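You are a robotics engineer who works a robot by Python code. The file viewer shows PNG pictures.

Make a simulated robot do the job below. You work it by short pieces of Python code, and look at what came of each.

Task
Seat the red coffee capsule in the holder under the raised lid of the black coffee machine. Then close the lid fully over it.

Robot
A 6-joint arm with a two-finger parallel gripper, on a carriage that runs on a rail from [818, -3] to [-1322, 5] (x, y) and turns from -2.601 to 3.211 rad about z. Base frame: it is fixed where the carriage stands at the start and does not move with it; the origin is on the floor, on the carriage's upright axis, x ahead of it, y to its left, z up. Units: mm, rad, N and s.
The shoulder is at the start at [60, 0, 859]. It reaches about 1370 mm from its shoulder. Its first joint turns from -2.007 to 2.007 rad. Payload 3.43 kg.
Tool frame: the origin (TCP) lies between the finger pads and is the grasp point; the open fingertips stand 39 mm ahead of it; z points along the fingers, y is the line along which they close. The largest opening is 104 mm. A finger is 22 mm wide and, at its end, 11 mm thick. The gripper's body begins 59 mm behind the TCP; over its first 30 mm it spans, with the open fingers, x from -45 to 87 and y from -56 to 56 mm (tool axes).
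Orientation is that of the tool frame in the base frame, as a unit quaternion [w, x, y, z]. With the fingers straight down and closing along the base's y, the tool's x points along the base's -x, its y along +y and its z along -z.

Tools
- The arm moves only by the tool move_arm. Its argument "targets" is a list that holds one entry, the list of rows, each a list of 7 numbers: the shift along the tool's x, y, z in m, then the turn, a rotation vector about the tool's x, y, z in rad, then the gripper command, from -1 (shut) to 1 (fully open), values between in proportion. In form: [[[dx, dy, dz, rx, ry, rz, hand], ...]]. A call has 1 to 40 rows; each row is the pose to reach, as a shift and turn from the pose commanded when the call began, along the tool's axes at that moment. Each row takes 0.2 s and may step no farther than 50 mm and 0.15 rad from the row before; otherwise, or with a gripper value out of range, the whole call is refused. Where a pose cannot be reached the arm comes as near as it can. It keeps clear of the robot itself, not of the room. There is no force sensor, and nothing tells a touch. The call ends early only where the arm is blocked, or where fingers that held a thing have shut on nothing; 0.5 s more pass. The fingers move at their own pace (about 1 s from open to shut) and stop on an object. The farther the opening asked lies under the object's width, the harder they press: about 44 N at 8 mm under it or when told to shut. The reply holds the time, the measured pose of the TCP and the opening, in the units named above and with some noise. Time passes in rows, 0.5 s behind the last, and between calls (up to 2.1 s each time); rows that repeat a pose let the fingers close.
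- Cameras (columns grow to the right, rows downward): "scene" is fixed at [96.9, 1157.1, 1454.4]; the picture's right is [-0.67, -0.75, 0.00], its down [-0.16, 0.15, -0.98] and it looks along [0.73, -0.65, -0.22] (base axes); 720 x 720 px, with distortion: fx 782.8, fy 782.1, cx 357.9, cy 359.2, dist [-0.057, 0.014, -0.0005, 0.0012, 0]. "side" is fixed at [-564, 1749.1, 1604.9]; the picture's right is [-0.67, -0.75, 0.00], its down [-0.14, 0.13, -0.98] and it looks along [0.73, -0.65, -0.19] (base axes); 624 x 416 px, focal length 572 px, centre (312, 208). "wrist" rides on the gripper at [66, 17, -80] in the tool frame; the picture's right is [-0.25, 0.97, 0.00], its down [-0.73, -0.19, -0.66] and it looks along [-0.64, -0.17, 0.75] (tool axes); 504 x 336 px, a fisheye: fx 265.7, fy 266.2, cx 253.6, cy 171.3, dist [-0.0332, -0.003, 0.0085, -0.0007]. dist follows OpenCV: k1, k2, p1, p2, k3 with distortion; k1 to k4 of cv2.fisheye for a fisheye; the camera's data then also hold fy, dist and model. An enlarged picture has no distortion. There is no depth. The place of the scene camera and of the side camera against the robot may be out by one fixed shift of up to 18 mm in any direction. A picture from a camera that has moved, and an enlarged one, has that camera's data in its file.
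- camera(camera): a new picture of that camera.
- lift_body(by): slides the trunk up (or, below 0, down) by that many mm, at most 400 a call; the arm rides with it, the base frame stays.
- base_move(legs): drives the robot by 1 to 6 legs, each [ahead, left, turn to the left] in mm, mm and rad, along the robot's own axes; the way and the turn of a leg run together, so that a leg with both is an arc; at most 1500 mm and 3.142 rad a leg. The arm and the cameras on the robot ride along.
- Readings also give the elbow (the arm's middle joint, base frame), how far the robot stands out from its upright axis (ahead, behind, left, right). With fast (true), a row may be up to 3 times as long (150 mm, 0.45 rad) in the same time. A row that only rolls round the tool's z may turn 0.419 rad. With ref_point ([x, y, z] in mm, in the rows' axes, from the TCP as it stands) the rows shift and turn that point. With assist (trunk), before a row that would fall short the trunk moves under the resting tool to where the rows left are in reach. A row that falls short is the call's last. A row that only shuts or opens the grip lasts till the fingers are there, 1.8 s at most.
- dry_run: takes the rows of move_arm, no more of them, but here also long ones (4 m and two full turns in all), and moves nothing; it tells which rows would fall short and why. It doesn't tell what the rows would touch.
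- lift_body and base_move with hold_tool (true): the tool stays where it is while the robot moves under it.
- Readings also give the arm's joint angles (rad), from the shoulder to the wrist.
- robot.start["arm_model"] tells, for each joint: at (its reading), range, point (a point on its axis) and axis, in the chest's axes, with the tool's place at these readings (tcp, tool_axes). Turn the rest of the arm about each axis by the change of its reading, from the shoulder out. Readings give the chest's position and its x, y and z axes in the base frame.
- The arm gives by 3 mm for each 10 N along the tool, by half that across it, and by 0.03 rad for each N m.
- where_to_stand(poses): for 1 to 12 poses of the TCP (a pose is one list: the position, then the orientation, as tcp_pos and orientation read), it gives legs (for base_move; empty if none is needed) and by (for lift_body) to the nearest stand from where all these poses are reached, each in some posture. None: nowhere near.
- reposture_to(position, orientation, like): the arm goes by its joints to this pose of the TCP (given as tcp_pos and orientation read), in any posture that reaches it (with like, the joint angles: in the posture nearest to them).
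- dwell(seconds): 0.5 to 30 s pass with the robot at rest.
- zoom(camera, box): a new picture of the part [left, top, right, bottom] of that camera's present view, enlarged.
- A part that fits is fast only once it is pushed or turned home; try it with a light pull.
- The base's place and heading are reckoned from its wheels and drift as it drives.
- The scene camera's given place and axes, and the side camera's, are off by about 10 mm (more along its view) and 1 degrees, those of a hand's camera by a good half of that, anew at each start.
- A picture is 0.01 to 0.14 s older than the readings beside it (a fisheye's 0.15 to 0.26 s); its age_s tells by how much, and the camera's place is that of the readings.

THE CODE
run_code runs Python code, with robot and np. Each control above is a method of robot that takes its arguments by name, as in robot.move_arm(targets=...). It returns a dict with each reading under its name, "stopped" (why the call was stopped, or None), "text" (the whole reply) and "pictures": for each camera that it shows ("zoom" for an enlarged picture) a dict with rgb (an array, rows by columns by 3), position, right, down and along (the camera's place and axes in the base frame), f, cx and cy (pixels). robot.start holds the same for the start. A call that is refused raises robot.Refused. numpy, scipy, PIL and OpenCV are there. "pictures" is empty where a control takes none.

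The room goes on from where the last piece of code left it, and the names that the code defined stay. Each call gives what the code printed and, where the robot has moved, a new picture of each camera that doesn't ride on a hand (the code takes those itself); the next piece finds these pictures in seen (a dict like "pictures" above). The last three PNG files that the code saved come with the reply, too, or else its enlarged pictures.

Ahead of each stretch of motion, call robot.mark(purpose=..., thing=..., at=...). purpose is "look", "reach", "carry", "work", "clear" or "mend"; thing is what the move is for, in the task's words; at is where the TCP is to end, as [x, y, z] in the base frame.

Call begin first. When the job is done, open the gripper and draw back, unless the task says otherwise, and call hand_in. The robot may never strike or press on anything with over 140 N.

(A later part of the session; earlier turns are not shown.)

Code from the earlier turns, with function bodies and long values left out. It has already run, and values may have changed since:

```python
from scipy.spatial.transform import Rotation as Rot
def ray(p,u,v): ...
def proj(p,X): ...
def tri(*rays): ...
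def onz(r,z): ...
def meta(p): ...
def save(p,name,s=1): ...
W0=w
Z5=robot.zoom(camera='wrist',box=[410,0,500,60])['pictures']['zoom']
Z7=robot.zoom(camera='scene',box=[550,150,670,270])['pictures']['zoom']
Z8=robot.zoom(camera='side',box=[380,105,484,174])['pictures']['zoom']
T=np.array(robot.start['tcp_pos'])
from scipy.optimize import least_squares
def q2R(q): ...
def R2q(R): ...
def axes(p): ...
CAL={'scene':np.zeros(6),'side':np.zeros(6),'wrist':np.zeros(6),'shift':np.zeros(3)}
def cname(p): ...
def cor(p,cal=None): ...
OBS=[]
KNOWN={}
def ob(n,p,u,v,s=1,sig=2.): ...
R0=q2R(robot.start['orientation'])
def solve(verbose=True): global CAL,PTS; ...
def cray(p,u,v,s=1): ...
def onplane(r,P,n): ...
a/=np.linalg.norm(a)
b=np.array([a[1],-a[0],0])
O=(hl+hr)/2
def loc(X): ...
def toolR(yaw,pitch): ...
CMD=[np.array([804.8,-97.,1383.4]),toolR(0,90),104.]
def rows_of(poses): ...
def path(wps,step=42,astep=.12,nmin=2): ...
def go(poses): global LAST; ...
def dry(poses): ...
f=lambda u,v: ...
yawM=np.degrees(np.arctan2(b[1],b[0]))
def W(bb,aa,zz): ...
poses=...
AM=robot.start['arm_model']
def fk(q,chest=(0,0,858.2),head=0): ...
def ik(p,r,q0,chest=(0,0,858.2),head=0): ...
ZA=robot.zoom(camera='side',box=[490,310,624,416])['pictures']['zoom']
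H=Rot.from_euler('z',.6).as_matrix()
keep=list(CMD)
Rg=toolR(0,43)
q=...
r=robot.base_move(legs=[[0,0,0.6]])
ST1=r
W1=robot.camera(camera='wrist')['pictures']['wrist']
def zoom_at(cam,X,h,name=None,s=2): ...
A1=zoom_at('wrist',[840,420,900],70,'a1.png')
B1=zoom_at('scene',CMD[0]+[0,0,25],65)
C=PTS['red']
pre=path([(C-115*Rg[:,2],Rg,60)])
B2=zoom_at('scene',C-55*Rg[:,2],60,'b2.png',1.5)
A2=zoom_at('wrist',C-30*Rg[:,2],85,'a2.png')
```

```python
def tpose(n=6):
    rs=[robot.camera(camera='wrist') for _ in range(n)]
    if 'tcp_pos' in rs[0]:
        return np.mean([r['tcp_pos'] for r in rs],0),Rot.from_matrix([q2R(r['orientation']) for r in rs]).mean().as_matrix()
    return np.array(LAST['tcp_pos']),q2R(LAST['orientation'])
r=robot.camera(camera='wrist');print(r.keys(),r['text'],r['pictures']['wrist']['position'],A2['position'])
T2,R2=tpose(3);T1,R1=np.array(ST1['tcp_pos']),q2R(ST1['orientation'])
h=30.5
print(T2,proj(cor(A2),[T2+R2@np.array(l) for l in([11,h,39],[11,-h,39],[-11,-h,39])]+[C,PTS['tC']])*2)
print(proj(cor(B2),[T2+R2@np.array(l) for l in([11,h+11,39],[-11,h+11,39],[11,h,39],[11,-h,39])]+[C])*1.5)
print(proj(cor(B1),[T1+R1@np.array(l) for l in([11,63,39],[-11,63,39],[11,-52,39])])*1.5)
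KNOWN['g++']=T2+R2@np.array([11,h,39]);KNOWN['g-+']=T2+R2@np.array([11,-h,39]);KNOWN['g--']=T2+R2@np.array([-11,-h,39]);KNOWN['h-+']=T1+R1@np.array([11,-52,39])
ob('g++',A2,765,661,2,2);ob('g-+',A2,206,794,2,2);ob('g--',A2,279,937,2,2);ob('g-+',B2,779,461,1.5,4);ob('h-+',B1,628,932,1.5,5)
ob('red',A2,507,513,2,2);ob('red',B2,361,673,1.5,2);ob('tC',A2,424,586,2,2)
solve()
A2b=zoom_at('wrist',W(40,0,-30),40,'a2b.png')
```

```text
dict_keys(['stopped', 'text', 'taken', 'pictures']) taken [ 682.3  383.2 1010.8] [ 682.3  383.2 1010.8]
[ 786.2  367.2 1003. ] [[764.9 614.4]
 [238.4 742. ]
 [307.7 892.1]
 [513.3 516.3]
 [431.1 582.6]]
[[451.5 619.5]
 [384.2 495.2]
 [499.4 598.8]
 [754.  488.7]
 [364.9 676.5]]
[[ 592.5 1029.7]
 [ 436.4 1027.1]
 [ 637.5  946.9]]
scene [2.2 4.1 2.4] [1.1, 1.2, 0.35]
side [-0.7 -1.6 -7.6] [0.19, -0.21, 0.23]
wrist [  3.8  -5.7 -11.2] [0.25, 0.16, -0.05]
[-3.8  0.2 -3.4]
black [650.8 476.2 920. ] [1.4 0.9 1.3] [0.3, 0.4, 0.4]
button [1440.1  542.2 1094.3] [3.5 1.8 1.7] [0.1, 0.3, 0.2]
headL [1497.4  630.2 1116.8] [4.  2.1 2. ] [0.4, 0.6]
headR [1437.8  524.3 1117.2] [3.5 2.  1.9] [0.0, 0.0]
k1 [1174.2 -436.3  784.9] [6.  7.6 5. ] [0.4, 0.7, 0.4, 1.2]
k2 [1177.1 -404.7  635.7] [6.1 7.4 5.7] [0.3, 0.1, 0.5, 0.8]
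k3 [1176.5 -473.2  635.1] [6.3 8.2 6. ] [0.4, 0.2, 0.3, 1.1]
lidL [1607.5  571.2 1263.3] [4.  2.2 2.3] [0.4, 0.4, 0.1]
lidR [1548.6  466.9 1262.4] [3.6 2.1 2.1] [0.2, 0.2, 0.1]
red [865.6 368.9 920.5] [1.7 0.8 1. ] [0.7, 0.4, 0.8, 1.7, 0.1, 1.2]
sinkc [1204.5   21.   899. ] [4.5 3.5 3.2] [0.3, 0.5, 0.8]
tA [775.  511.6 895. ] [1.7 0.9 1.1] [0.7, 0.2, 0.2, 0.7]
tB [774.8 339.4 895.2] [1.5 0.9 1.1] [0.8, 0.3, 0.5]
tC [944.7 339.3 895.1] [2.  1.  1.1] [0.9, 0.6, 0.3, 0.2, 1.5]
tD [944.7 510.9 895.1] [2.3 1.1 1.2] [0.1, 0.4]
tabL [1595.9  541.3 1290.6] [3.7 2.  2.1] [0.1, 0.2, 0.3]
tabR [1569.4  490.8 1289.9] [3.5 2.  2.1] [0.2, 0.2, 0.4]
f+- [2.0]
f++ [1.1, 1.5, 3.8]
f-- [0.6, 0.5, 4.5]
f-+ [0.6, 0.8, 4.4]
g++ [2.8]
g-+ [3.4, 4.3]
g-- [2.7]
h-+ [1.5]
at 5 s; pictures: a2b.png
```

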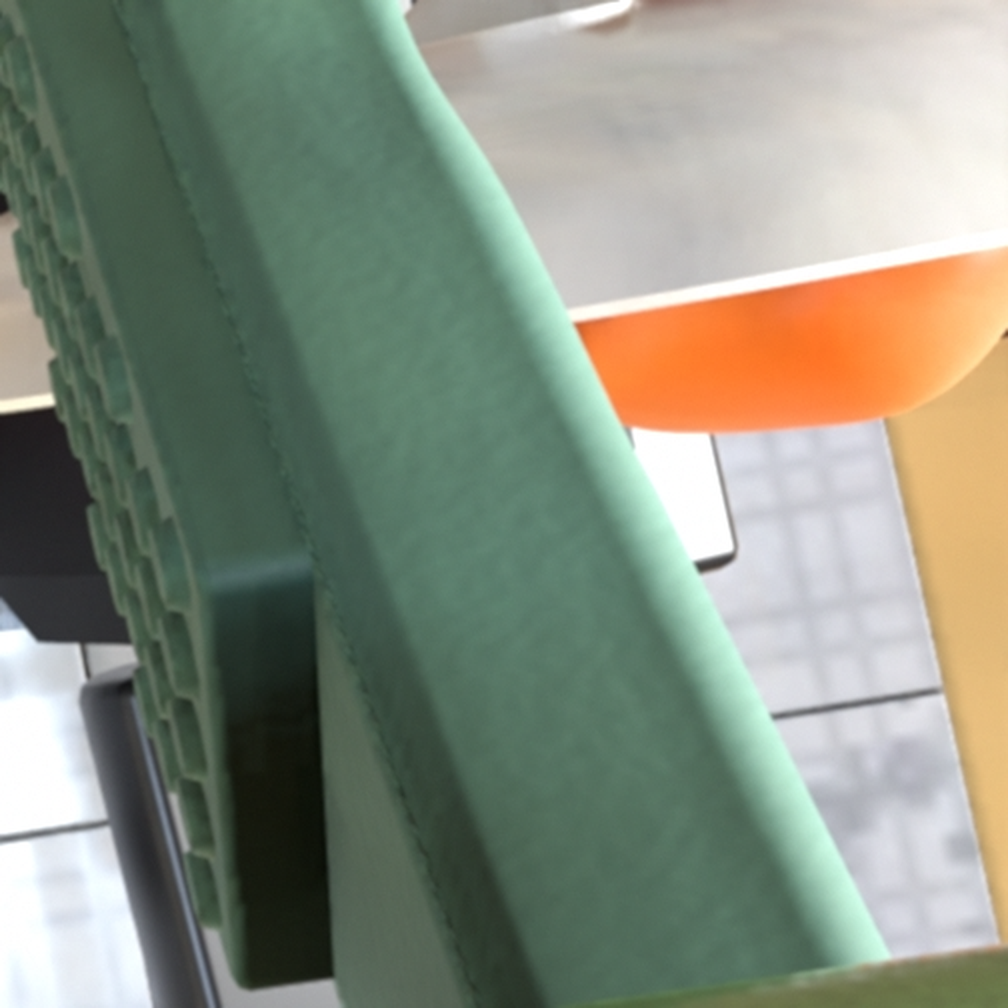

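```python
POSE={0:(T.copy(),R0,0),1:(T1,R1,1),2:(T2,R2,1)}  # tcp, R, stand
WPOS={0:W0['position'],1:W1['position'],2:A2['position']}
STAND={1:np.zeros(3)}
# tool points: name@pose
ren={'f+-':'o+-@0','f++':'o++@0','f--':'o--@0','f-+':'o-+@0','h-+':'o-+@1','g++':'g++@2','g-+':'g-+@2','g--':'g--@2'}
OBS[:]=[(ren.get(o[0],o[0]),)+o[1:] for o in OBS]
FING={'o':([11,52,39],[.4,1,.7]),'g':([11,30.5,35],[.4,1.5,8])}
TP0={'sA':[-15,56,-78],'sB':[15,56,-78],'sC':[-15,56,-98],'sD':[15,56,-98],'sE':[23,45,-67],'sF':[23,-45,-67],'uA':[-6,68,-47],'uB':[6,68,-47]}
for n,p,u,v,s in [('sA@0',Z7,181,245,1),('sB@0',Z7,276,243,1),('sC@0',Z7,185.5,157,1),('sD@0',Z7,281,154,1),('sE@0',Z7,321,282,1),('sF@0',Z7,486,283,1),('uA@0',Z7,184,356,1),('uB@0',Z7,223,356,1),
 ('sA@0',Z8,475,349,2),('sB@0',Z8,551,353,2),('sC@0',Z8,477,272,2),('sD@0',Z8,553,275,2),('sE@0',Z8,591,386,2),('sF@0',Z8,767,371,2),
 ('sA@1',B1,415,155,1.5),('sB@1',B1,632,153,1.5),('uA@1',B1,470,382,1.5),('uB@1',B1,557,382,1.5),
 ('sA@2',B2,716,153,1.5),('sB@2',B2,820,333,1.5),('sC@2',B2,811,75,1.5),('sD@2',B2,918,258,1.5)]: ob(n,p,u,v,s,1.5)
ob('sE@0',W0,843,497,2,1);ob('sF@0',W0,150,567,2,1)
ob('tB',B2,887,943,1.5);ob('tC',B2,165,616,1.5)
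TPS={};FPS={}
def solve(verbose=True,show=None):
    global CAL,PTS,TPS,FPS,PC
    names=sorted({o[0] for o in OBS if '@' not in o[0]}); tn=sorted(TP0); fn=sorted(FING); pn=sorted(POSE); sn=sorted(STAND)
    X0=[PTS[n] if n in PTS else tri(*[(cor(p)['position'],axes(cor(p))@d) for m,p,d,s in OBS if m==n])[0] for n in names]
    def pid(p): return min(WPOS,key=lambda k:np.linalg.norm(WPOS[k]-p['position']))
    pre=[(n,cname(p),np.array(p['position']),axes(p),d,s,pid(p)) for n,p,d,s in OBS]
    sz=np.cumsum([21,3*len(names),3*len(tn),3*len(fn),6*len(pn),3*len(sn)])
    def un(x):
        c,P,Tp,F,E,S=np.split(x,sz[:-1])
        return {'scene':c[0:6],'side':c[6:12],'wrist':c[12:18],'shift':c[18:21]},dict(zip(names,P.reshape(-1,3))),dict(zip(tn,Tp.reshape(-1,3))),dict(zip(fn,F.reshape(-1,3))),dict(zip(pn,E.reshape(-1,6))),dict(zip(sn,S.reshape(-1,3)))
    def pcs(E,S):
        G={}
        for k,(t,R,st) in POSE.items():
            A=Rot.from_rotvec(E[k][3:]).as_matrix(); B=t+E[k][:3]-A@t
            if st in S:
                Hh=Rot.from_euler('z',S[st][2]).as_matrix(); A=Hh@A; B=Hh@(B-STAND[st])+STAND[st]+np.r_[S[st][:2],0]
            G[k]=(A,B)
        return G
    def res(x):
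        cal,P,Tp,F,E,S=un(x);r=[];G=pcs(E,S)
        RR={c:Rot.from_rotvec(cal[c][3:]).as_matrix() for c in('scene','side','wrist')}
        for n,c,pos,M,d,s,k in pre:
            if '@' in n:
                m,j=n.split('@');j=int(j)
                l=Tp[m] if m in Tp else F[m[0]]*[1 if m[2]=='+' else -1,1 if m[1]=='+' else -1,1]
                X=G[j][0]@(POSE[j][0]+POSE[j][1]@l)+G[j][1]
            else: X=P[n]
            if c=='wrist': X=G[k][0].T@(X-G[k][1])
            else: X=X-cal['shift']
            v=(M@RR[c]).T@(X-pos-M@cal[c][:3]); v/=np.linalg.norm(v); r.append((v-d)/s)
        sg=np.array([7,7,14,.012,.012,.012])
        r+=[cal['scene']/sg,cal['side']/sg,cal['wrist']/(sg*.6),cal['shift']/9]
        tz=np.array([P[n][2] for n in P if n[0]=='t' and n[1].isupper()]); r.append((tz-tz.mean())/.5)
        r+=[(Tp[m]-TP0[m])/10 for m in tn]+[(F[m]-FING[m][0])/FING[m][1] for m in fn]+[E[k]/[.6,.6,.6,.002,.002,.002] for k in pn]+[S[k]/([1,1,.004] if k==1 else [8,4,.006]) for k in sn]
        return np.concatenate(r)
    x0=np.concatenate([CAL['scene'],CAL['side'],CAL['wrist'],CAL['shift'],np.ravel(X0),np.ravel([TPS.get(m,TP0[m]) for m in tn]),np.ravel([FPS.get(m,FING[m][0]) for m in fn]),np.zeros(6*len(pn)+3*len(sn))])
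    s=least_squares(res,x0,x_scale='jac',loss='soft_l1',f_scale=2,max_nfev=25)
    CAL,PTS,TPS,FPS,E,S=un(s.x);PC=pcs(E,S);globals()['SC']=S
    sd=un(np.sqrt(np.diag(np.linalg.inv(s.jac.T@s.jac))));r=res(s.x)
    if verbose:
        for c in('scene','side','wrist'): print(c,CAL[c][:3],np.degrees(CAL[c][3:]).round(2).tolist())
        print(CAL['shift'],{k:v.round(4).tolist() for k,v in S.items()},FPS,TPS,{k:E[k][:3] for k in E})
        for n in names:
            if show is None or n in show: print(n,PTS[n],sd[1][n])
        print('big',[(o[0],cname(o[1]),round(float(np.linalg.norm(r[3*j:3*j+3])),1)) for j,o in enumerate(OBS) if np.linalg.norm(r[3*j:3*j+3])>1.5])
solve()
print('capsule in tool',R2.T@(PC[2][0].T@(PTS['red']-PC[2][1])-T2))
```

```text
scene [3.3 4.8 6.3] [1.3, 1.24, 0.5]
side [-1.3 -1.3  2.1] [0.3, -0.14, 0.42]
wrist [  4.1   0.7 -15.6] [0.5, 0.02, -0.16]
[-0.5 -3.8 -6.2] {1: [-0.1941, -0.0102, 0.0008]} {'g': array([10.7, 31.2, 28.9]), 'o': array([10.9, 52.9, 39.3])} {'sA': array([-15.5,  56.6, -79.1]), 'sB': array([ 14.4,  56.3, -79.1]), 'sC': array([ -15.7,   56.3, -103.4]), 'sD': array([  14.2,   56.2, -103.5]), 'sE': array([ 24.4,  48.3, -68.2]), 'sF': array([ 24.7, -44.7, -68.2]), 'uA': array([ -6.5,  66.9, -48.1]), 'uB': array([  5.4,  66.2, -48.1])} {0: array([ 0.1,  0. , -0.1]), 1: array([-0.1,  0.1,  0.1]), 2: array([ 0.1, -0.1,  0. ])}
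black [650.2 476.1 924.8] [1.9 1.9 1.5]
button [1436.2  537.6 1098.6] [3.3 3.  1.8]
headL [1492.9  624.9 1121.1] [3.9 3.3 2.2]
headR [1433.9  519.8 1121.4] [3.4 3.  2. ]
k1 [1176.6 -440.7  788.1] [6.  7.4 4.8]
k2 [1178.8 -407.9  640. ] [6.1 7.3 5.5]
k3 [1178.5 -476.8  639.1] [6.4 8.1 5.7]
lidL [1602.3  565.9 1266.9] [4.  3.4 2.4]
lidR [1543.8  462.4 1266. ] [3.6 3.1 2.2]
red [865.1 367.9 924.6] [1.7 1.9 1.2]
sinkc [1204.1   19.1  903.6] [4.3 3.7 3.2]
tA [774.2 510.7 899.8] [1.9 2.1 1.3]
tB [774.4 338.4 899.6] [1.7 1.8 1.3]
tC [944.3 338.1 899.5] [1.9 2.  1.3]
tD [944.2 510.2 899.6] [2.2 2.4 1.4]
tabL [1590.7  536.2 1293.9] [3.8 3.2 2.3]
tabR [1564.5  486.1 1293.3] [3.6 3.1 2.2]
big []
capsule in tool [  3.5  -0.3 111.5]
at 5 s; pictures: none, as the robot has not moved
```

```python
for uv in [(710,257),(750,328)]:
    print(R2.T@(onplane(cray(B2,*uv,1.5),T2+R2[:,1]*45.1,R2[:,1])-T2))
for uv in [(409,473),(472,586),(500,387),(570,510)]:
    print(R2.T@(onplane(cray(B2,*uv,1.5),T2+R2[:,1]*41,R2[:,1])-T2))
C=PTS['red']; vn=np.r_[(C-cor(B2)['position'])[:2],0]; vn/=np.linalg.norm(vn)
f=lambda u,v,k=0:onplane(cray(B2,u,v,1.5),C-k*vn,vn)
print('rim',np.linalg.norm(f(231,673)-f(492,675)),'thick',f(362,733,22)-f(362,747,22),'body',np.linalg.norm(f(255,695)-f(469,695)),np.linalg.norm(f(279,812)-f(445,812)))
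W2=robot.camera(camera='wrist')['pictures']['wrist'];save(W2,'w2.png',2)
D2=zoom_at('side',T2,35,'d2.png')
```

```text
[ -6.2  45.1 -55.9]
[  5.7  45.1 -55.8]
[-9.7 41.  30.8]
[10.4 41.  30.4]
[-11.4  41.    2.7]
[10.2 41.   2.2]
rim 43.9597658843557 thick [0.  0.  2.5] body 36.068638660936564 28.07835975278818
at 5 s; pictures: w2.png, d2.png
```

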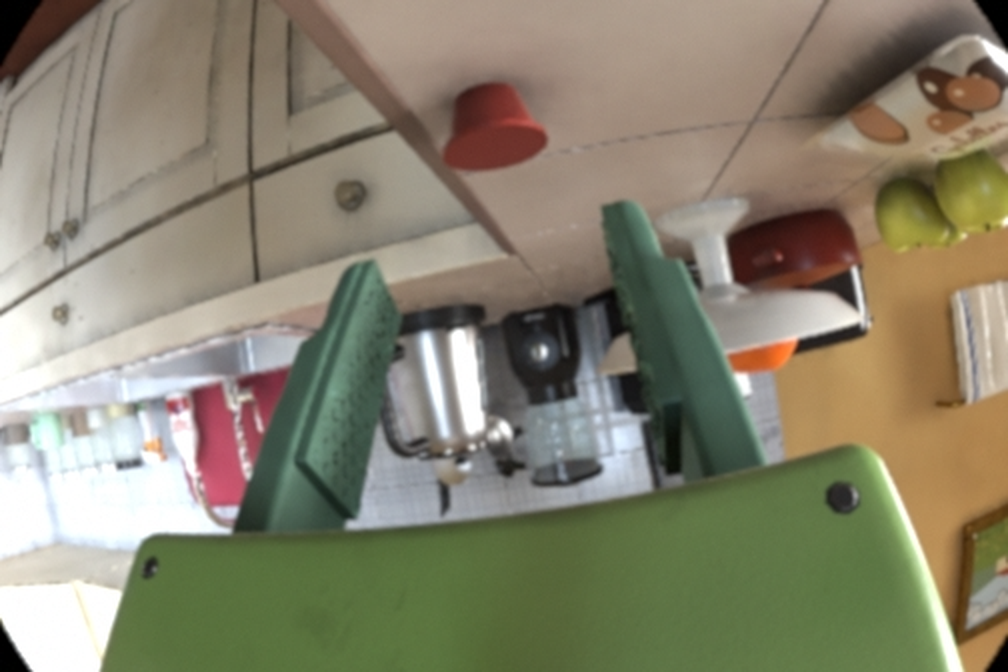

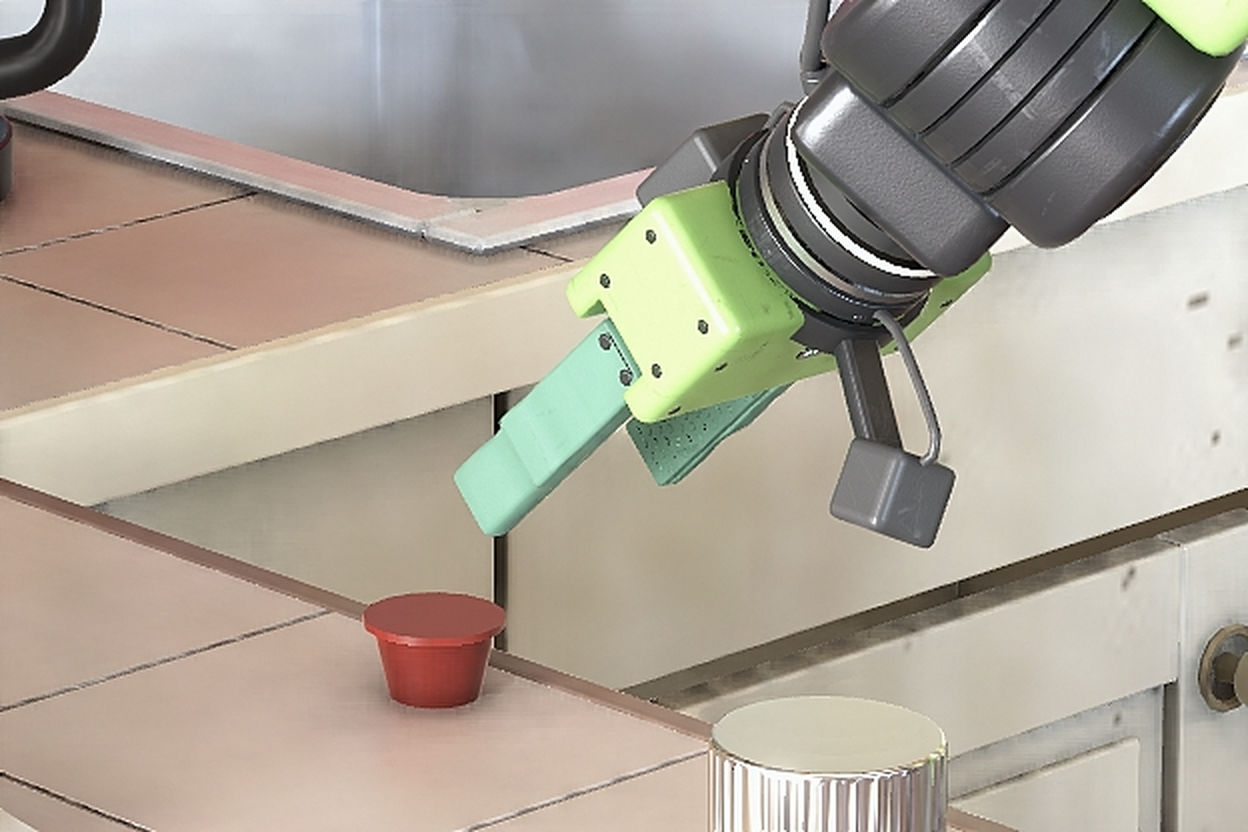

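```python
FING['g']=([11,30.5,31.2],[.4,1.5,.6])
for n,u,v in [('sA@2',605,281),('sB@2',656,371),('sC@2',650,236),('sD@2',703,327),('red',434,614)]: ob(n,D2,u,v,2,1.5)
solve(show=['red','tA'])
ct=R2.T@(PC[2][0].T@(PTS['red']-PC[2][1])-T2);print(ct)
Cw=T2+R2@ct-[0,0,1.2]
CMD[0]=T2-[0.5,0,0]
G=Cw-Rg@np.array([4,0,21.5]);print(G)
robot.mark(purpose='reach',thing='red coffee capsule',at=[float(x) for x in G])
go(path([(G,Rg,60)],step=25)); ST3=LAST
T3,R3=np.array(LAST['tcp_pos']),q2R(LAST['orientation'])
B3=zoom_at('scene',C,60,'b3.png',1.5)
A3=zoom_at('wrist',C,85,'a3.png')
print(proj(cor(A3),[PTS['red']])*2)
```

```text
scene [2.3 5.4 6.2] [1.33, 1.23, 0.55]
side [ 0.2 -1.6  1.4] [0.3, -0.21, 0.46]
wrist [  4.1  -0.3 -15.5] [0.42, 0.02, -0.14]
[-1.5 -4.3 -6.6] {1: [-0.155, 0.0397, 0.0009]} {'g': array([10.8, 31.5, 30.7]), 'o': array([11. , 53. , 39.8])} {'sA': array([-15.1,  56.7, -78.5]), 'sB': array([ 14.8,  56.5, -78.5]), 'sC': array([ -15.3,   56.6, -102.8]), 'sD': array([  14.7,   56.4, -102.9]), 'sE': array([ 24.9,  48.6, -67.6]), 'sF': array([ 25.2, -44.8, -67.5]), 'uA': array([ -6.1,  67.1, -47.5]), 'uB': array([  5.8,  66.3, -47.5])} {0: array([ 0.1,  0. , -0.1]), 1: array([-0.1,  0.1,  0.1]), 2: array([ 0. , -0.1,  0.1])}
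red [865.4 368.2 924.1] [1.7 1.9 1.1]
tA [774.4 511.  899.1] [1.9 2.1 1.2]
big []
[  3.8  -0.1 112.1]
[852.8 367.5 940.4]
time: 6.8
tcp_pos: [852.1, 367.3, 939.6]
orientation: [0.4, 0.0, 0.917, 0.001]
grip_width: 61.5
joint angles: [0.134, 0.56, 0.0, 1.915, -1.829, 0.353, 2.185]
elbow: [407.6, 220.9, 1420.0]
joints allow a turn about the tool's z of: [0.698, -5.236]
trunk travel left (down, up): [-474.0, 516.0]
robot x, y, heading: [-2.2, 4.5, 0.607]
stands out: [958.0, 1347.0, 1004.0, 713.0]
chest position: [0.1, 0.3, 858.2]
chest axes: [[0.8198, 0.5727, -0.0001], [-0.5727, 0.8198, -0.0001], [0.0, 0.0001, 1.0]] 
stopped None err [-0.7 -0.2 -0.8] [-0.1 -0.1  0. ]
[[520.2 530.8]]
at 7 s; pictures: scene, side, b3.png, a3.png
```

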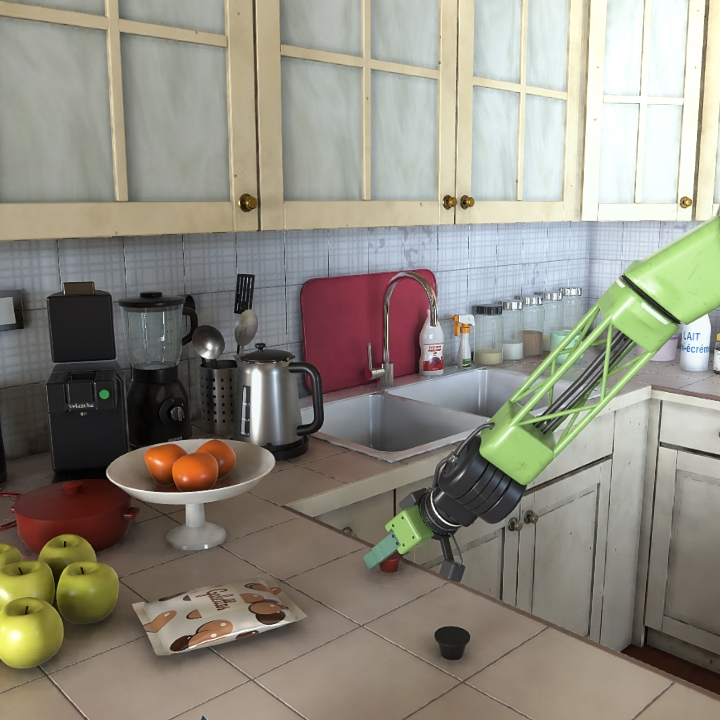

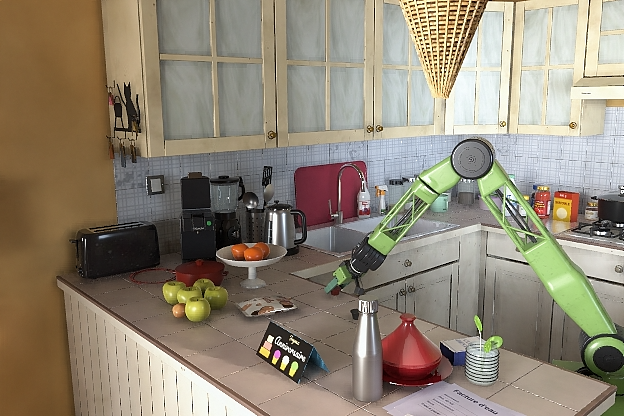

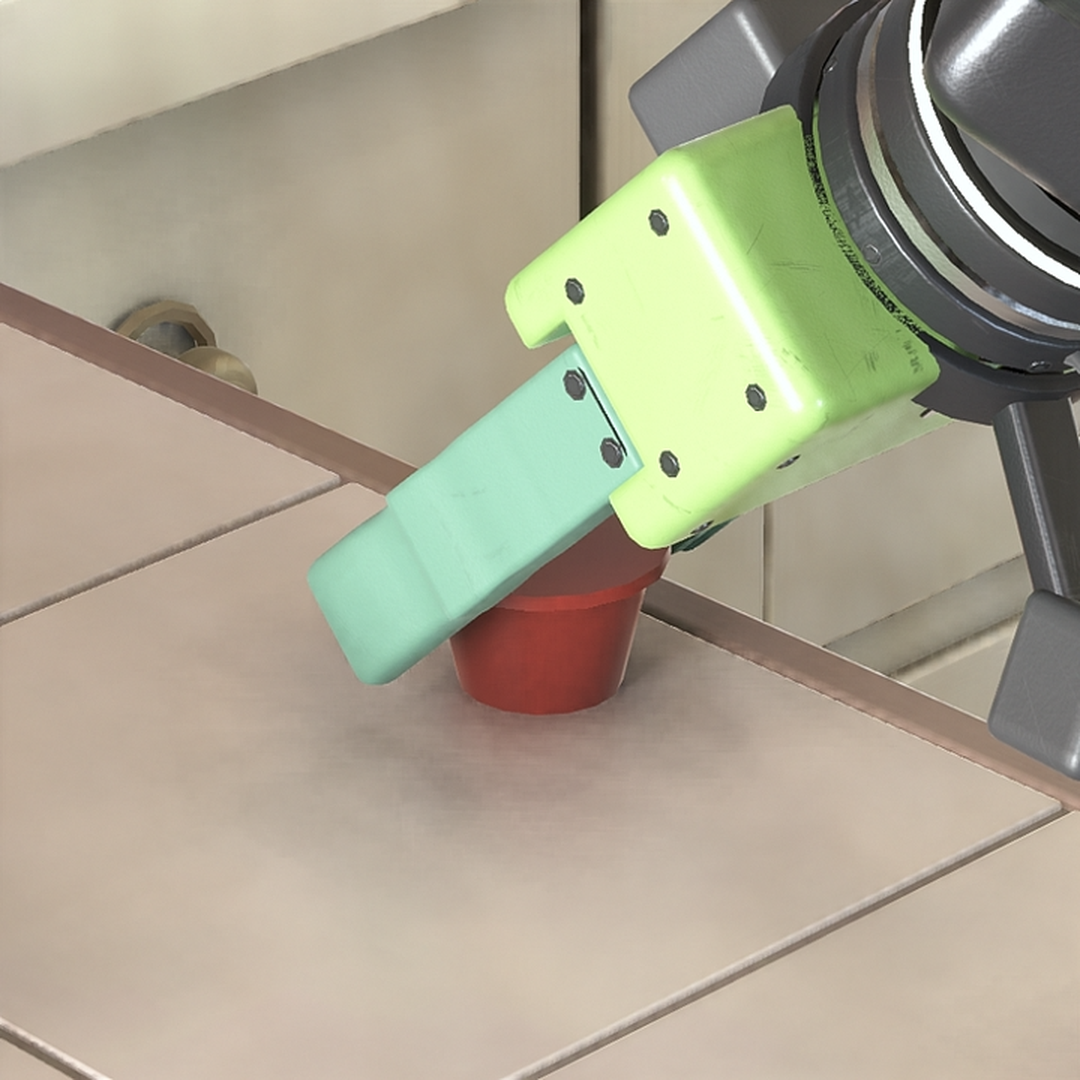

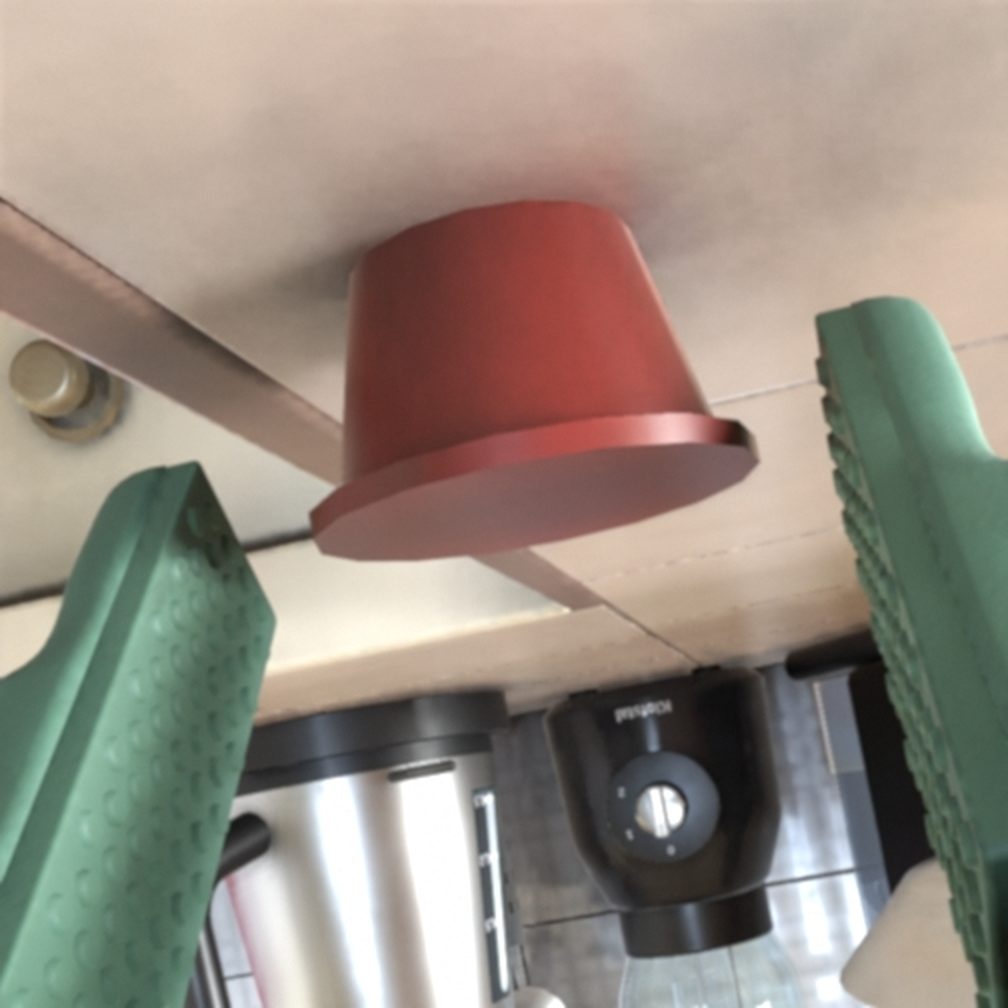

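```python
POSE[3]=(T3,R3,1);WPOS[3]=A3['position']
print(R3.T@(A3['position']-T3),R2.T@(A2['position']-T2),R1.T@(W1['position']-T1))
print(proj(cor(A3),[T3+R3@(FPS['g']*np.array(l)) for l in([1,1,1],[1,-1,1],[-1,-1,1])])*2)
for n,u,v in [('sA@3',574,291),('sB@3',669,463),('sC@3',658,222),('sD@3',756,397)]: ob(n,B3,u,v,1.5,1.5)
for n,u,v in [('g++@3',816,317),('g-+@3',197,461),('g--@3',275,618),('red',535,505)]: ob(n,A3,u,v,2,2)
solve(show=['red','tA','button'])
ct=R3.T@(PC[3][0].T@(PTS['red']-PC[3][1])-T3);print(ct)
```

```text
[ 66.2  17.3 -80.8] [ 65.   16.2 -81.4] [ 65.3  15.6 -79.9]
[[809.9 329.6]
 [195.2 472.9]
 [275.1 633.3]]
scene [2.1 5.5 4.3] [1.33, 1.12, 0.58]
side [ 1.  -1.7 -3.2] [0.29, -0.3, 0.49]
wrist [  3.7   0.6 -16. ] [0.48, 0.14, -0.15]
[-4.2 -3.3 -6. ] {1: [-0.1904, 0.2214, 0.0017]} {'g': array([10.7, 31.7, 31. ]), 'o': array([11. , 53. , 39.5])} {'sA': array([-14.7,  57.9, -79.3]), 'sB': array([ 15.3,  57.7, -79.2]), 'sC': array([ -14.8,   57.8, -103.7]), 'sD': array([  15.3,   57.6, -103.7]), 'sE': array([ 24.5,  48.2, -68.4]), 'sF': array([ 24.5, -45.7, -68.2]), 'uA': array([ -5.8,  68. , -48.2]), 'uB': array([  6.2,  67.3, -48.2])} {0: array([ 0.1, -0.1, -0.3]), 1: array([-0. ,  0.3,  0.2]), 2: array([-0.1,  0.4, -0.2]), 3: array([ 0. , -0.8,  0.4])}
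button [1438.   540.9 1099. ] [3.1 2.8 1.6]
red [865.5 370.1 923.2] [1.6 1.8 0.8]
tA [773.9 513.1 898.4] [1.9 2.  1. ]
big [('g++@2', 'wrist', 2.3), ('g-+@2', 'wrist', 2.7), ('g--@2', 'wrist', 1.9), ('g--@3', 'wrist', 1.8)]
[ 2.7  1.9 21.8]
at 7 s; pictures: none, as the robot has not moved
```

```python
robot.mark(purpose='reach',thing='red coffee capsule',at=[float(x) for x in G])
go([(G,Rg,39)]); ST4=LAST
T4,R4=np.array(LAST['tcp_pos']),q2R(LAST['orientation'])
B4=zoom_at('scene',C,60,'b4.png',1.5)
A4=zoom_at('wrist',C,85,'a4.png')
```

```text
time: 7.6
tcp_pos: [852.0, 367.2, 939.9]
orientation: [0.4, 0.0, 0.917, 0.002]
grip_width: 43.7
joint angles: [0.134, 0.56, 0.0, 1.915, -1.831, 0.353, 2.185]
elbow: [407.6, 220.9, 1420.0]
joints allow a turn about the tool's z of: [0.698, -5.236]
trunk travel left (down, up): [-474.0, 516.0]
robot x, y, heading: [-2.2, 4.5, 0.607]
stands out: [950.0, 1347.0, 1004.0, 713.0]
chest position: [0.1, 0.2, 858.2]
chest axes: [[0.8198, 0.5727, 0.0], [-0.5727, 0.8198, 0.0], [0.0, 0.0, 1.0]] 
stopped None err [-0.8 -0.3 -0.5] [-0.2 -0.1  0.1]
at 8 s; pictures: scene, side, b4.png, a4.png
```

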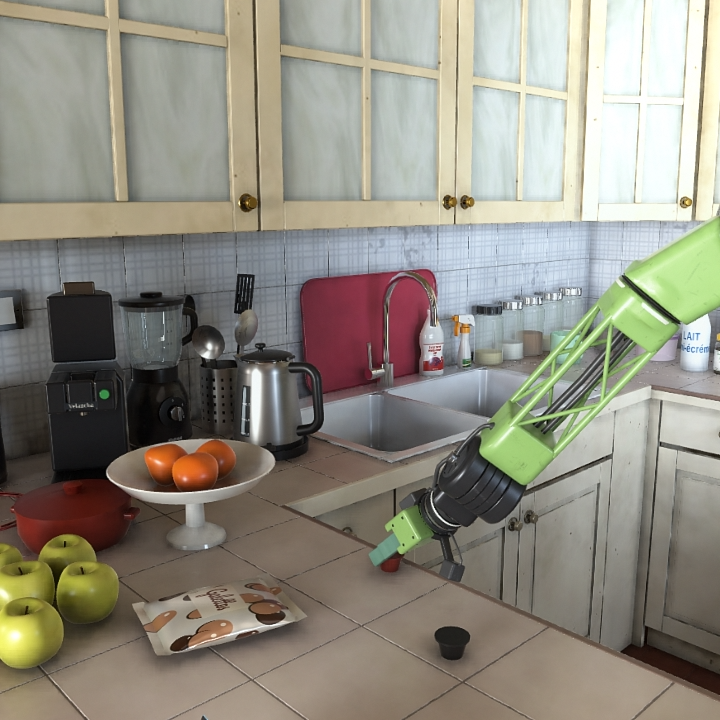

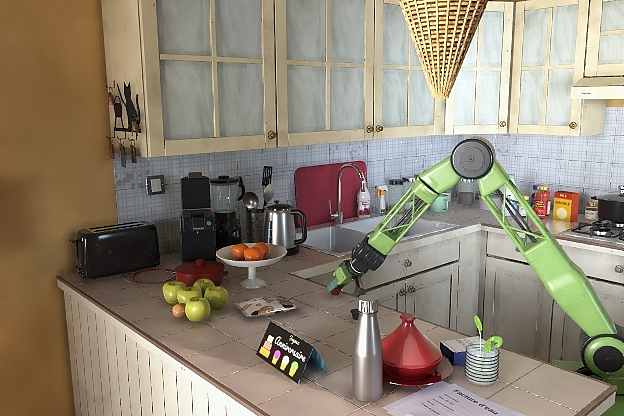

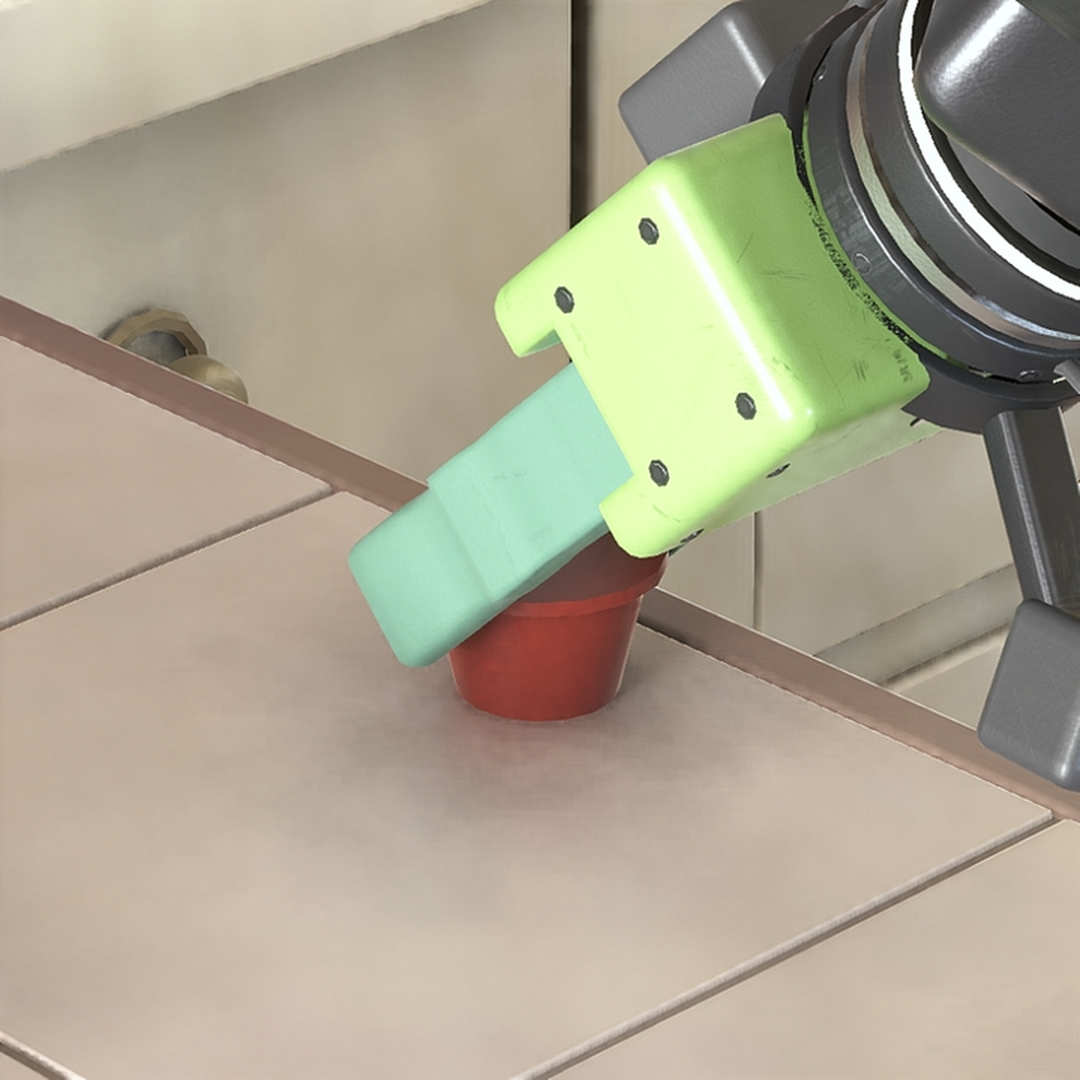

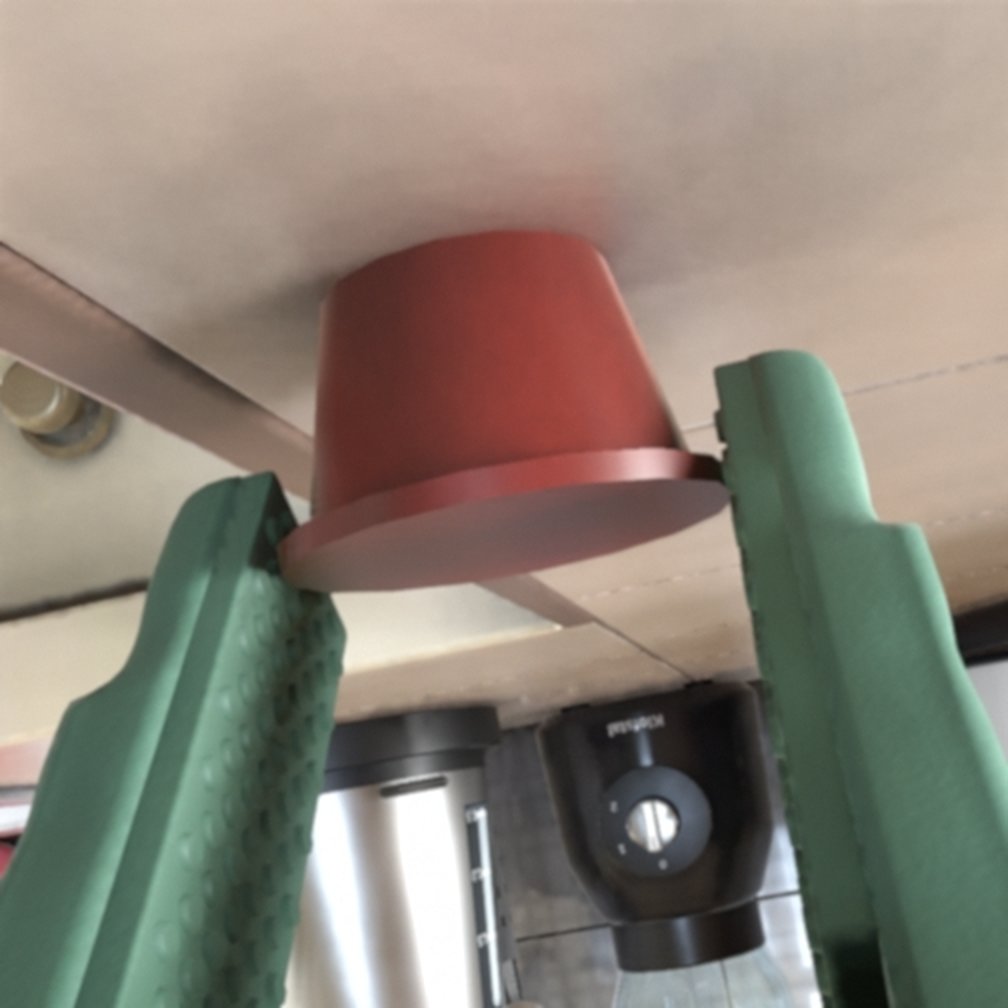

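```python
def frame():
    global a,b,O,yawM
    hl,hr=PTS['headL'],PTS['headR']
    a=(hl-hr)+(PTS['lidL']-PTS['lidR']);a[2]=0;a/=np.linalg.norm(a); b=np.array([a[1],-a[0],0]); O=(hl+hr)/2; yawM=np.degrees(np.arctan2(b[1],b[0])); print(O,yawM)
frame()
Rp=toolR(yawM,43);Rl=toolR(yawM,10);sh=np.array([620,0,0])
CT=np.array([2.7,0,21.8])
carry=W(-65,0,60)-Rp@CT-sh
lift=path([(G+[-2,3,60],Rg,39),(carry,Rp,39)])
dry(lift+[(W(42,0,50)-Rp@CT-sh,Rp,39),(W(42,0,10)-Rp@CT-sh,Rp,39),(W(133,0,167)-25*Rl[:,2]-sh,Rl,39),(W(-20,0,18)-25*Rl[:,2]-sh,Rl,39),(W(-120,0,60)-25*Rl[:,2]-sh,Rl,39)])
print(carry,len(lift),[p[0] for p in lift])
```

```text
[1465.3  575.8 1121.8] -29.326494263464294
would fall short: row 11, 12, 16, 17 (row 11: the arm would meet the robot's body; short by 11.0 mm and 0.017 rad; the last pose is in reach with the trunk moved by 100.0 mm; with assist the robot looks for a place from which the rows are in reach)
[ 776.3  614.5 1198.6] 12 [array([852.6, 367.5, 953.5]), array([851.9, 368.2, 979.3]), array([ 849.5,  373.9, 1015.5]), array([ 845.1,  387.2, 1047.5]), array([ 838.8,  407.1, 1075.9]), array([ 830.8,  432.9, 1101.2]), array([ 821.5,  463.4, 1123.8]), array([ 811.2,  497.8, 1144.4]), array([ 800. ,  535.1, 1163.3]), array([ 788.3,  574.3, 1181.2]), array([ 780.3,  601.1, 1192.9]), array([ 776.3,  614.5, 1198.6])]
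at 8 s; pictures: scene, side
```

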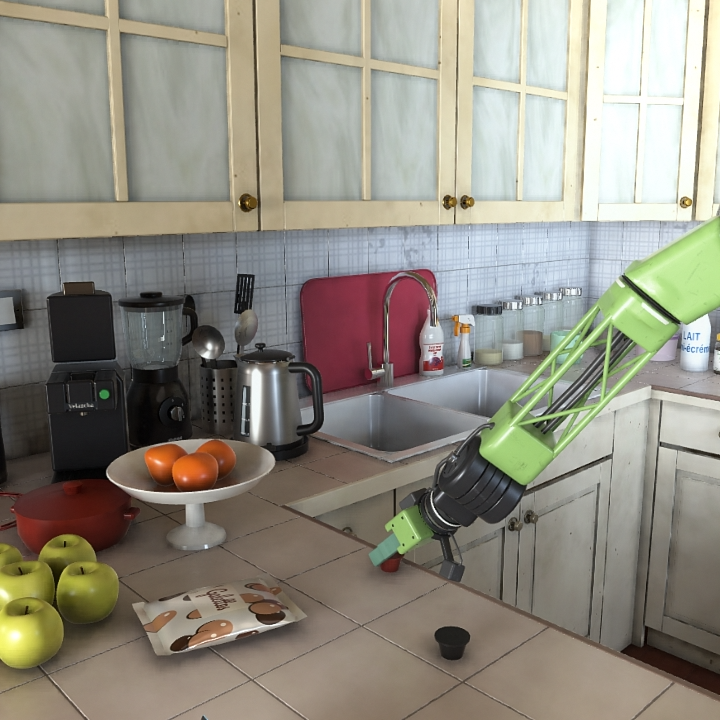

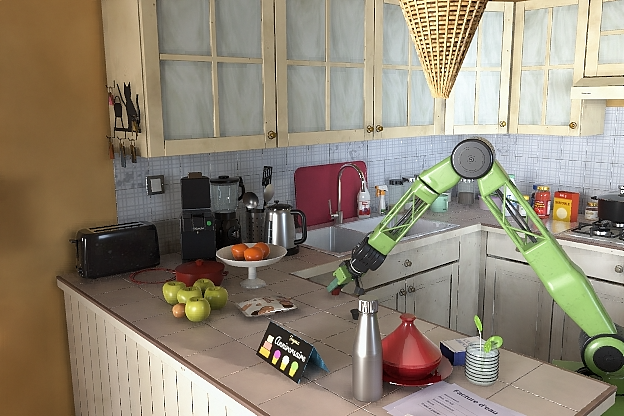

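```python
dth=0.343;Hm=Rot.from_euler('z',-dth).as_matrix()
lift=path([(G+[3,-1,60],Rg,39),(Hm@carry,Hm@Rp,39)])
later=[(Hm@(p-sh),Hm@r,39) for p,r in [(W(42,0,50)-Rp@CT,Rp),(W(42,0,10)-Rp@CT,Rp),(W(133,0,167)-25*Rl[:,2],Rl),(W(-20,0,18)-25*Rl[:,2],Rl),(W(-120,0,60)-25*Rl[:,2],Rl)]]
t=robot.dry_run(targets=[rows_of(lift+later)])['text'];print(t)
if t.startswith('every row'):
    robot.mark(purpose='carry',thing='red coffee capsule',at=[float(x) for x in lift[-1][0]])
    go(lift); ST5=LAST
    W5=robot.camera(camera='wrist')['pictures']['wrist'];save(W5,'w5.png',2)
    A5=zoom_at('wrist',CMD[0]+CMD[1]@CT,85,'a5.png')
```

```text
would fall short: row 12, 13, 14, 15 (row 12: the arm would meet the robot's body; short by 45.0 mm and 0.0 rad; another posture of the arm reaches the last pose; with assist the robot looks for a place from which the rows are in reach)
at 8 s; pictures: scene, side
```

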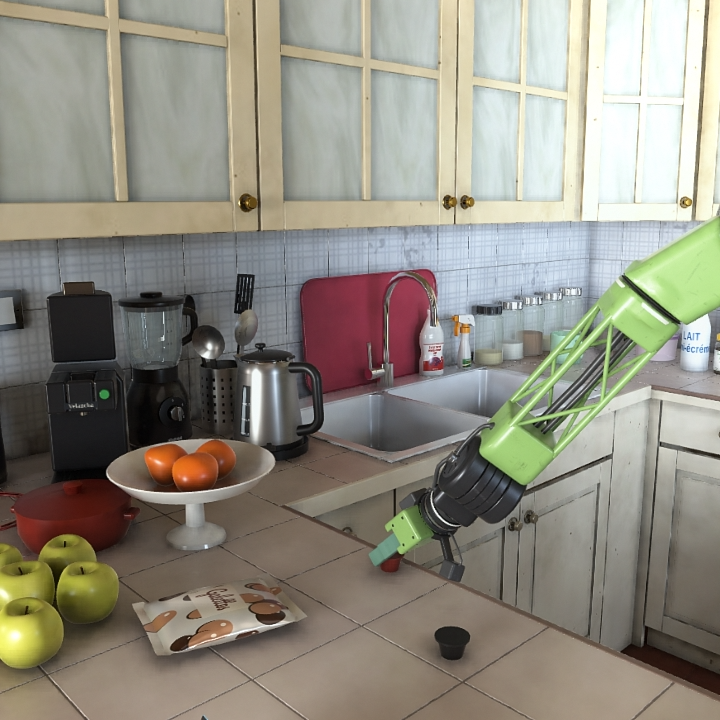

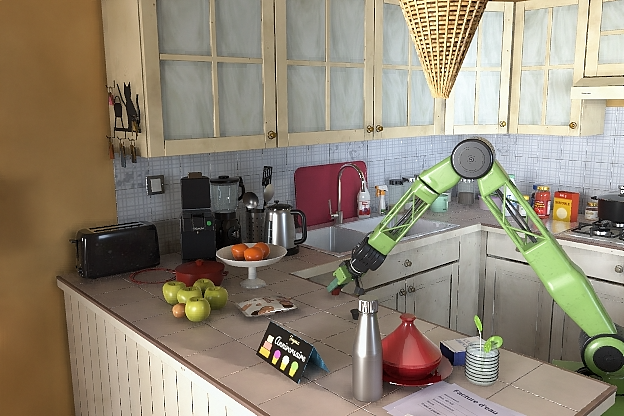

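```python
L=[(W(-65,0,60)-Rp@CT,Rp),(W(42,0,50)-Rp@CT,Rp),(W(42,0,10)-Rp@CT,Rp),(W(133,0,167)-25*Rl[:,2],Rl),(W(30,0,130)-25*Rl[:,2],Rl),(W(-20,0,18)-25*Rl[:,2],Rl),(W(-120,0,60)-25*Rl[:,2],Rl)]
print(robot.where_to_stand(poses=[[float(x) for x in [*(p-sh),*R2q(r)]] for p,r in L])['text'])
for p,r in L:
    q,c=ik(p,r,np.array([-.14,.64,0,1.2,-.86,1.15,1.56]),chest=(620,0,978),head=.607);print(q.round(2).tolist(),fk(q,(620,0,978),.607)[2][3:6])
```

```text
legs: []
by: 300.0
[-0.23, 0.64, 0.0, 1.38, -0.92, 1.11, 1.78] [array([ 969.4,  368.3, 1503.9]), array([1071.5,  481.9, 1481.4]), array([1259.5,  691.3, 1344.9])]
[-0.12, 0.69, 0.0, 1.31, -0.92, 1.05, 1.68] [array([1024.4,  348.3, 1481.5]), array([1139.2,  449.9, 1463.3]), array([1352.8,  638.9, 1334.9])]
[-0.12, 0.71, 0.0, 1.35, -0.96, 1.01, 1.75] [array([1032.6,  355.6, 1470.9]), array([1146.2,  456.1, 1442.4]), array([1352.8,  638.9, 1294.9])]
[-0.09, 0.7, 0.0, 1.28, -1.55, 1.17, 1.95] [array([1038.8,  343.8, 1473.9]), array([1156.3,  442.3, 1456.8]), array([1375.6,  626.1, 1330.4])]
[-0.2, 0.68, 0.0, 1.42, -1.54, 1.27, 2.07] [array([ 994.6,  373.2, 1485.5]), array([1098.8,  481.7, 1451.2]), array([1285.8,  676.6, 1293.4])]
[-0.25, 0.75, 0.0, 1.55, -1.57, 1.31, 2.28] [array([ 997.7,  416.5, 1451.6]), array([1089.6,  523.4, 1388.7]), array([1242.2,  701.1, 1181.4])]
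[-0.37, 0.7, 0.0, 1.56, -1.49, 1.4, 2.24] [array([ 938.1,  430.3, 1477.2]), array([1018.6,  549. , 1420.4]), array([1155. ,  750. , 1223.4])]
at 8 s; pictures: scene, side
```

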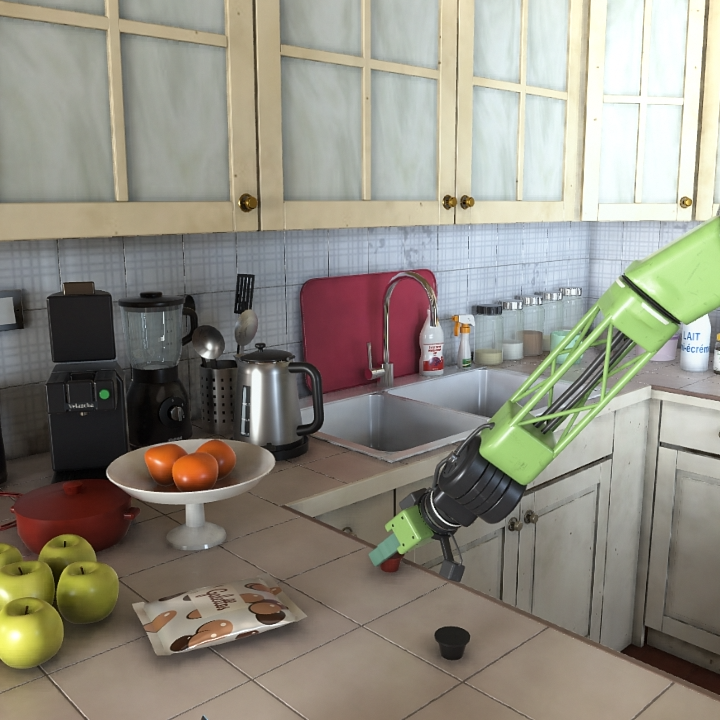

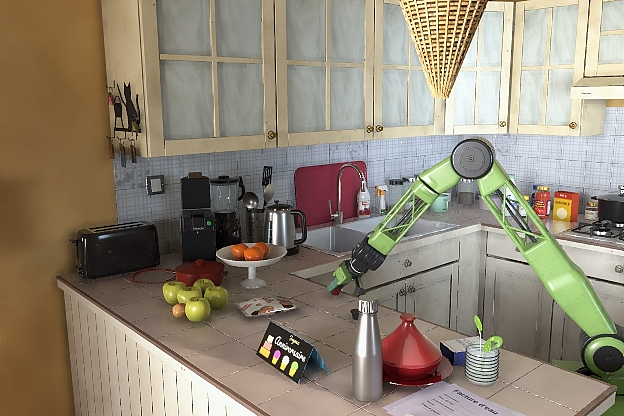

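```python
dth=0.22;Hm=Rot.from_euler('z',-dth).as_matrix()
lift=path([(G+[1,2,60],Rg,39),(Hm@carry,Hm@Rp,39)])
later=[(Hm@(p-sh),Hm@r,39) for p,r in L[1:]]
t=robot.dry_run(targets=[rows_of(lift+later)])['text'];print(t)
if t.startswith('every row'):
    robot.mark(purpose='carry',thing='red coffee capsule',at=[float(x) for x in lift[-1][0]])
    go(lift); ST5=LAST
    W5=robot.camera(camera='wrist')['pictures']['wrist'];save(W5,'w5.png',2)
    A5=zoom_at('wrist',CMD[0]+CMD[1]@CT,85,'a5.png')
```

```text
every row is in reach
time: 9.9
tcp_pos: [888.4, 428.9, 1198.1]
orientation: [0.371, 0.328, 0.857, -0.14]
grip_width: 43.7
joint angles: [0.005, 0.586, 0.0, 1.218, -0.846, 1.237, 1.587]
elbow: [394.4, 272.8, 1407.4]
joints allow a turn about the tool's z of: [1.396, -4.538]
trunk travel left (down, up): [-474.0, 516.0]
robot x, y, heading: [-2.2, 4.5, 0.607]
stands out: [1023.0, 1347.0, 1004.0, 713.0]
chest position: [0.3, 0.3, 858.2]
chest axes: [[0.8198, 0.5727, -0.0002], [-0.5727, 0.8198, 0.0], [0.0002, 0.0001, 1.0]] 
stopped None err [-3.3 -1.4 -0.5] [-0.2  0.3  0.1]
at 10 s; pictures: scene, side, w5.png, a5.png
```

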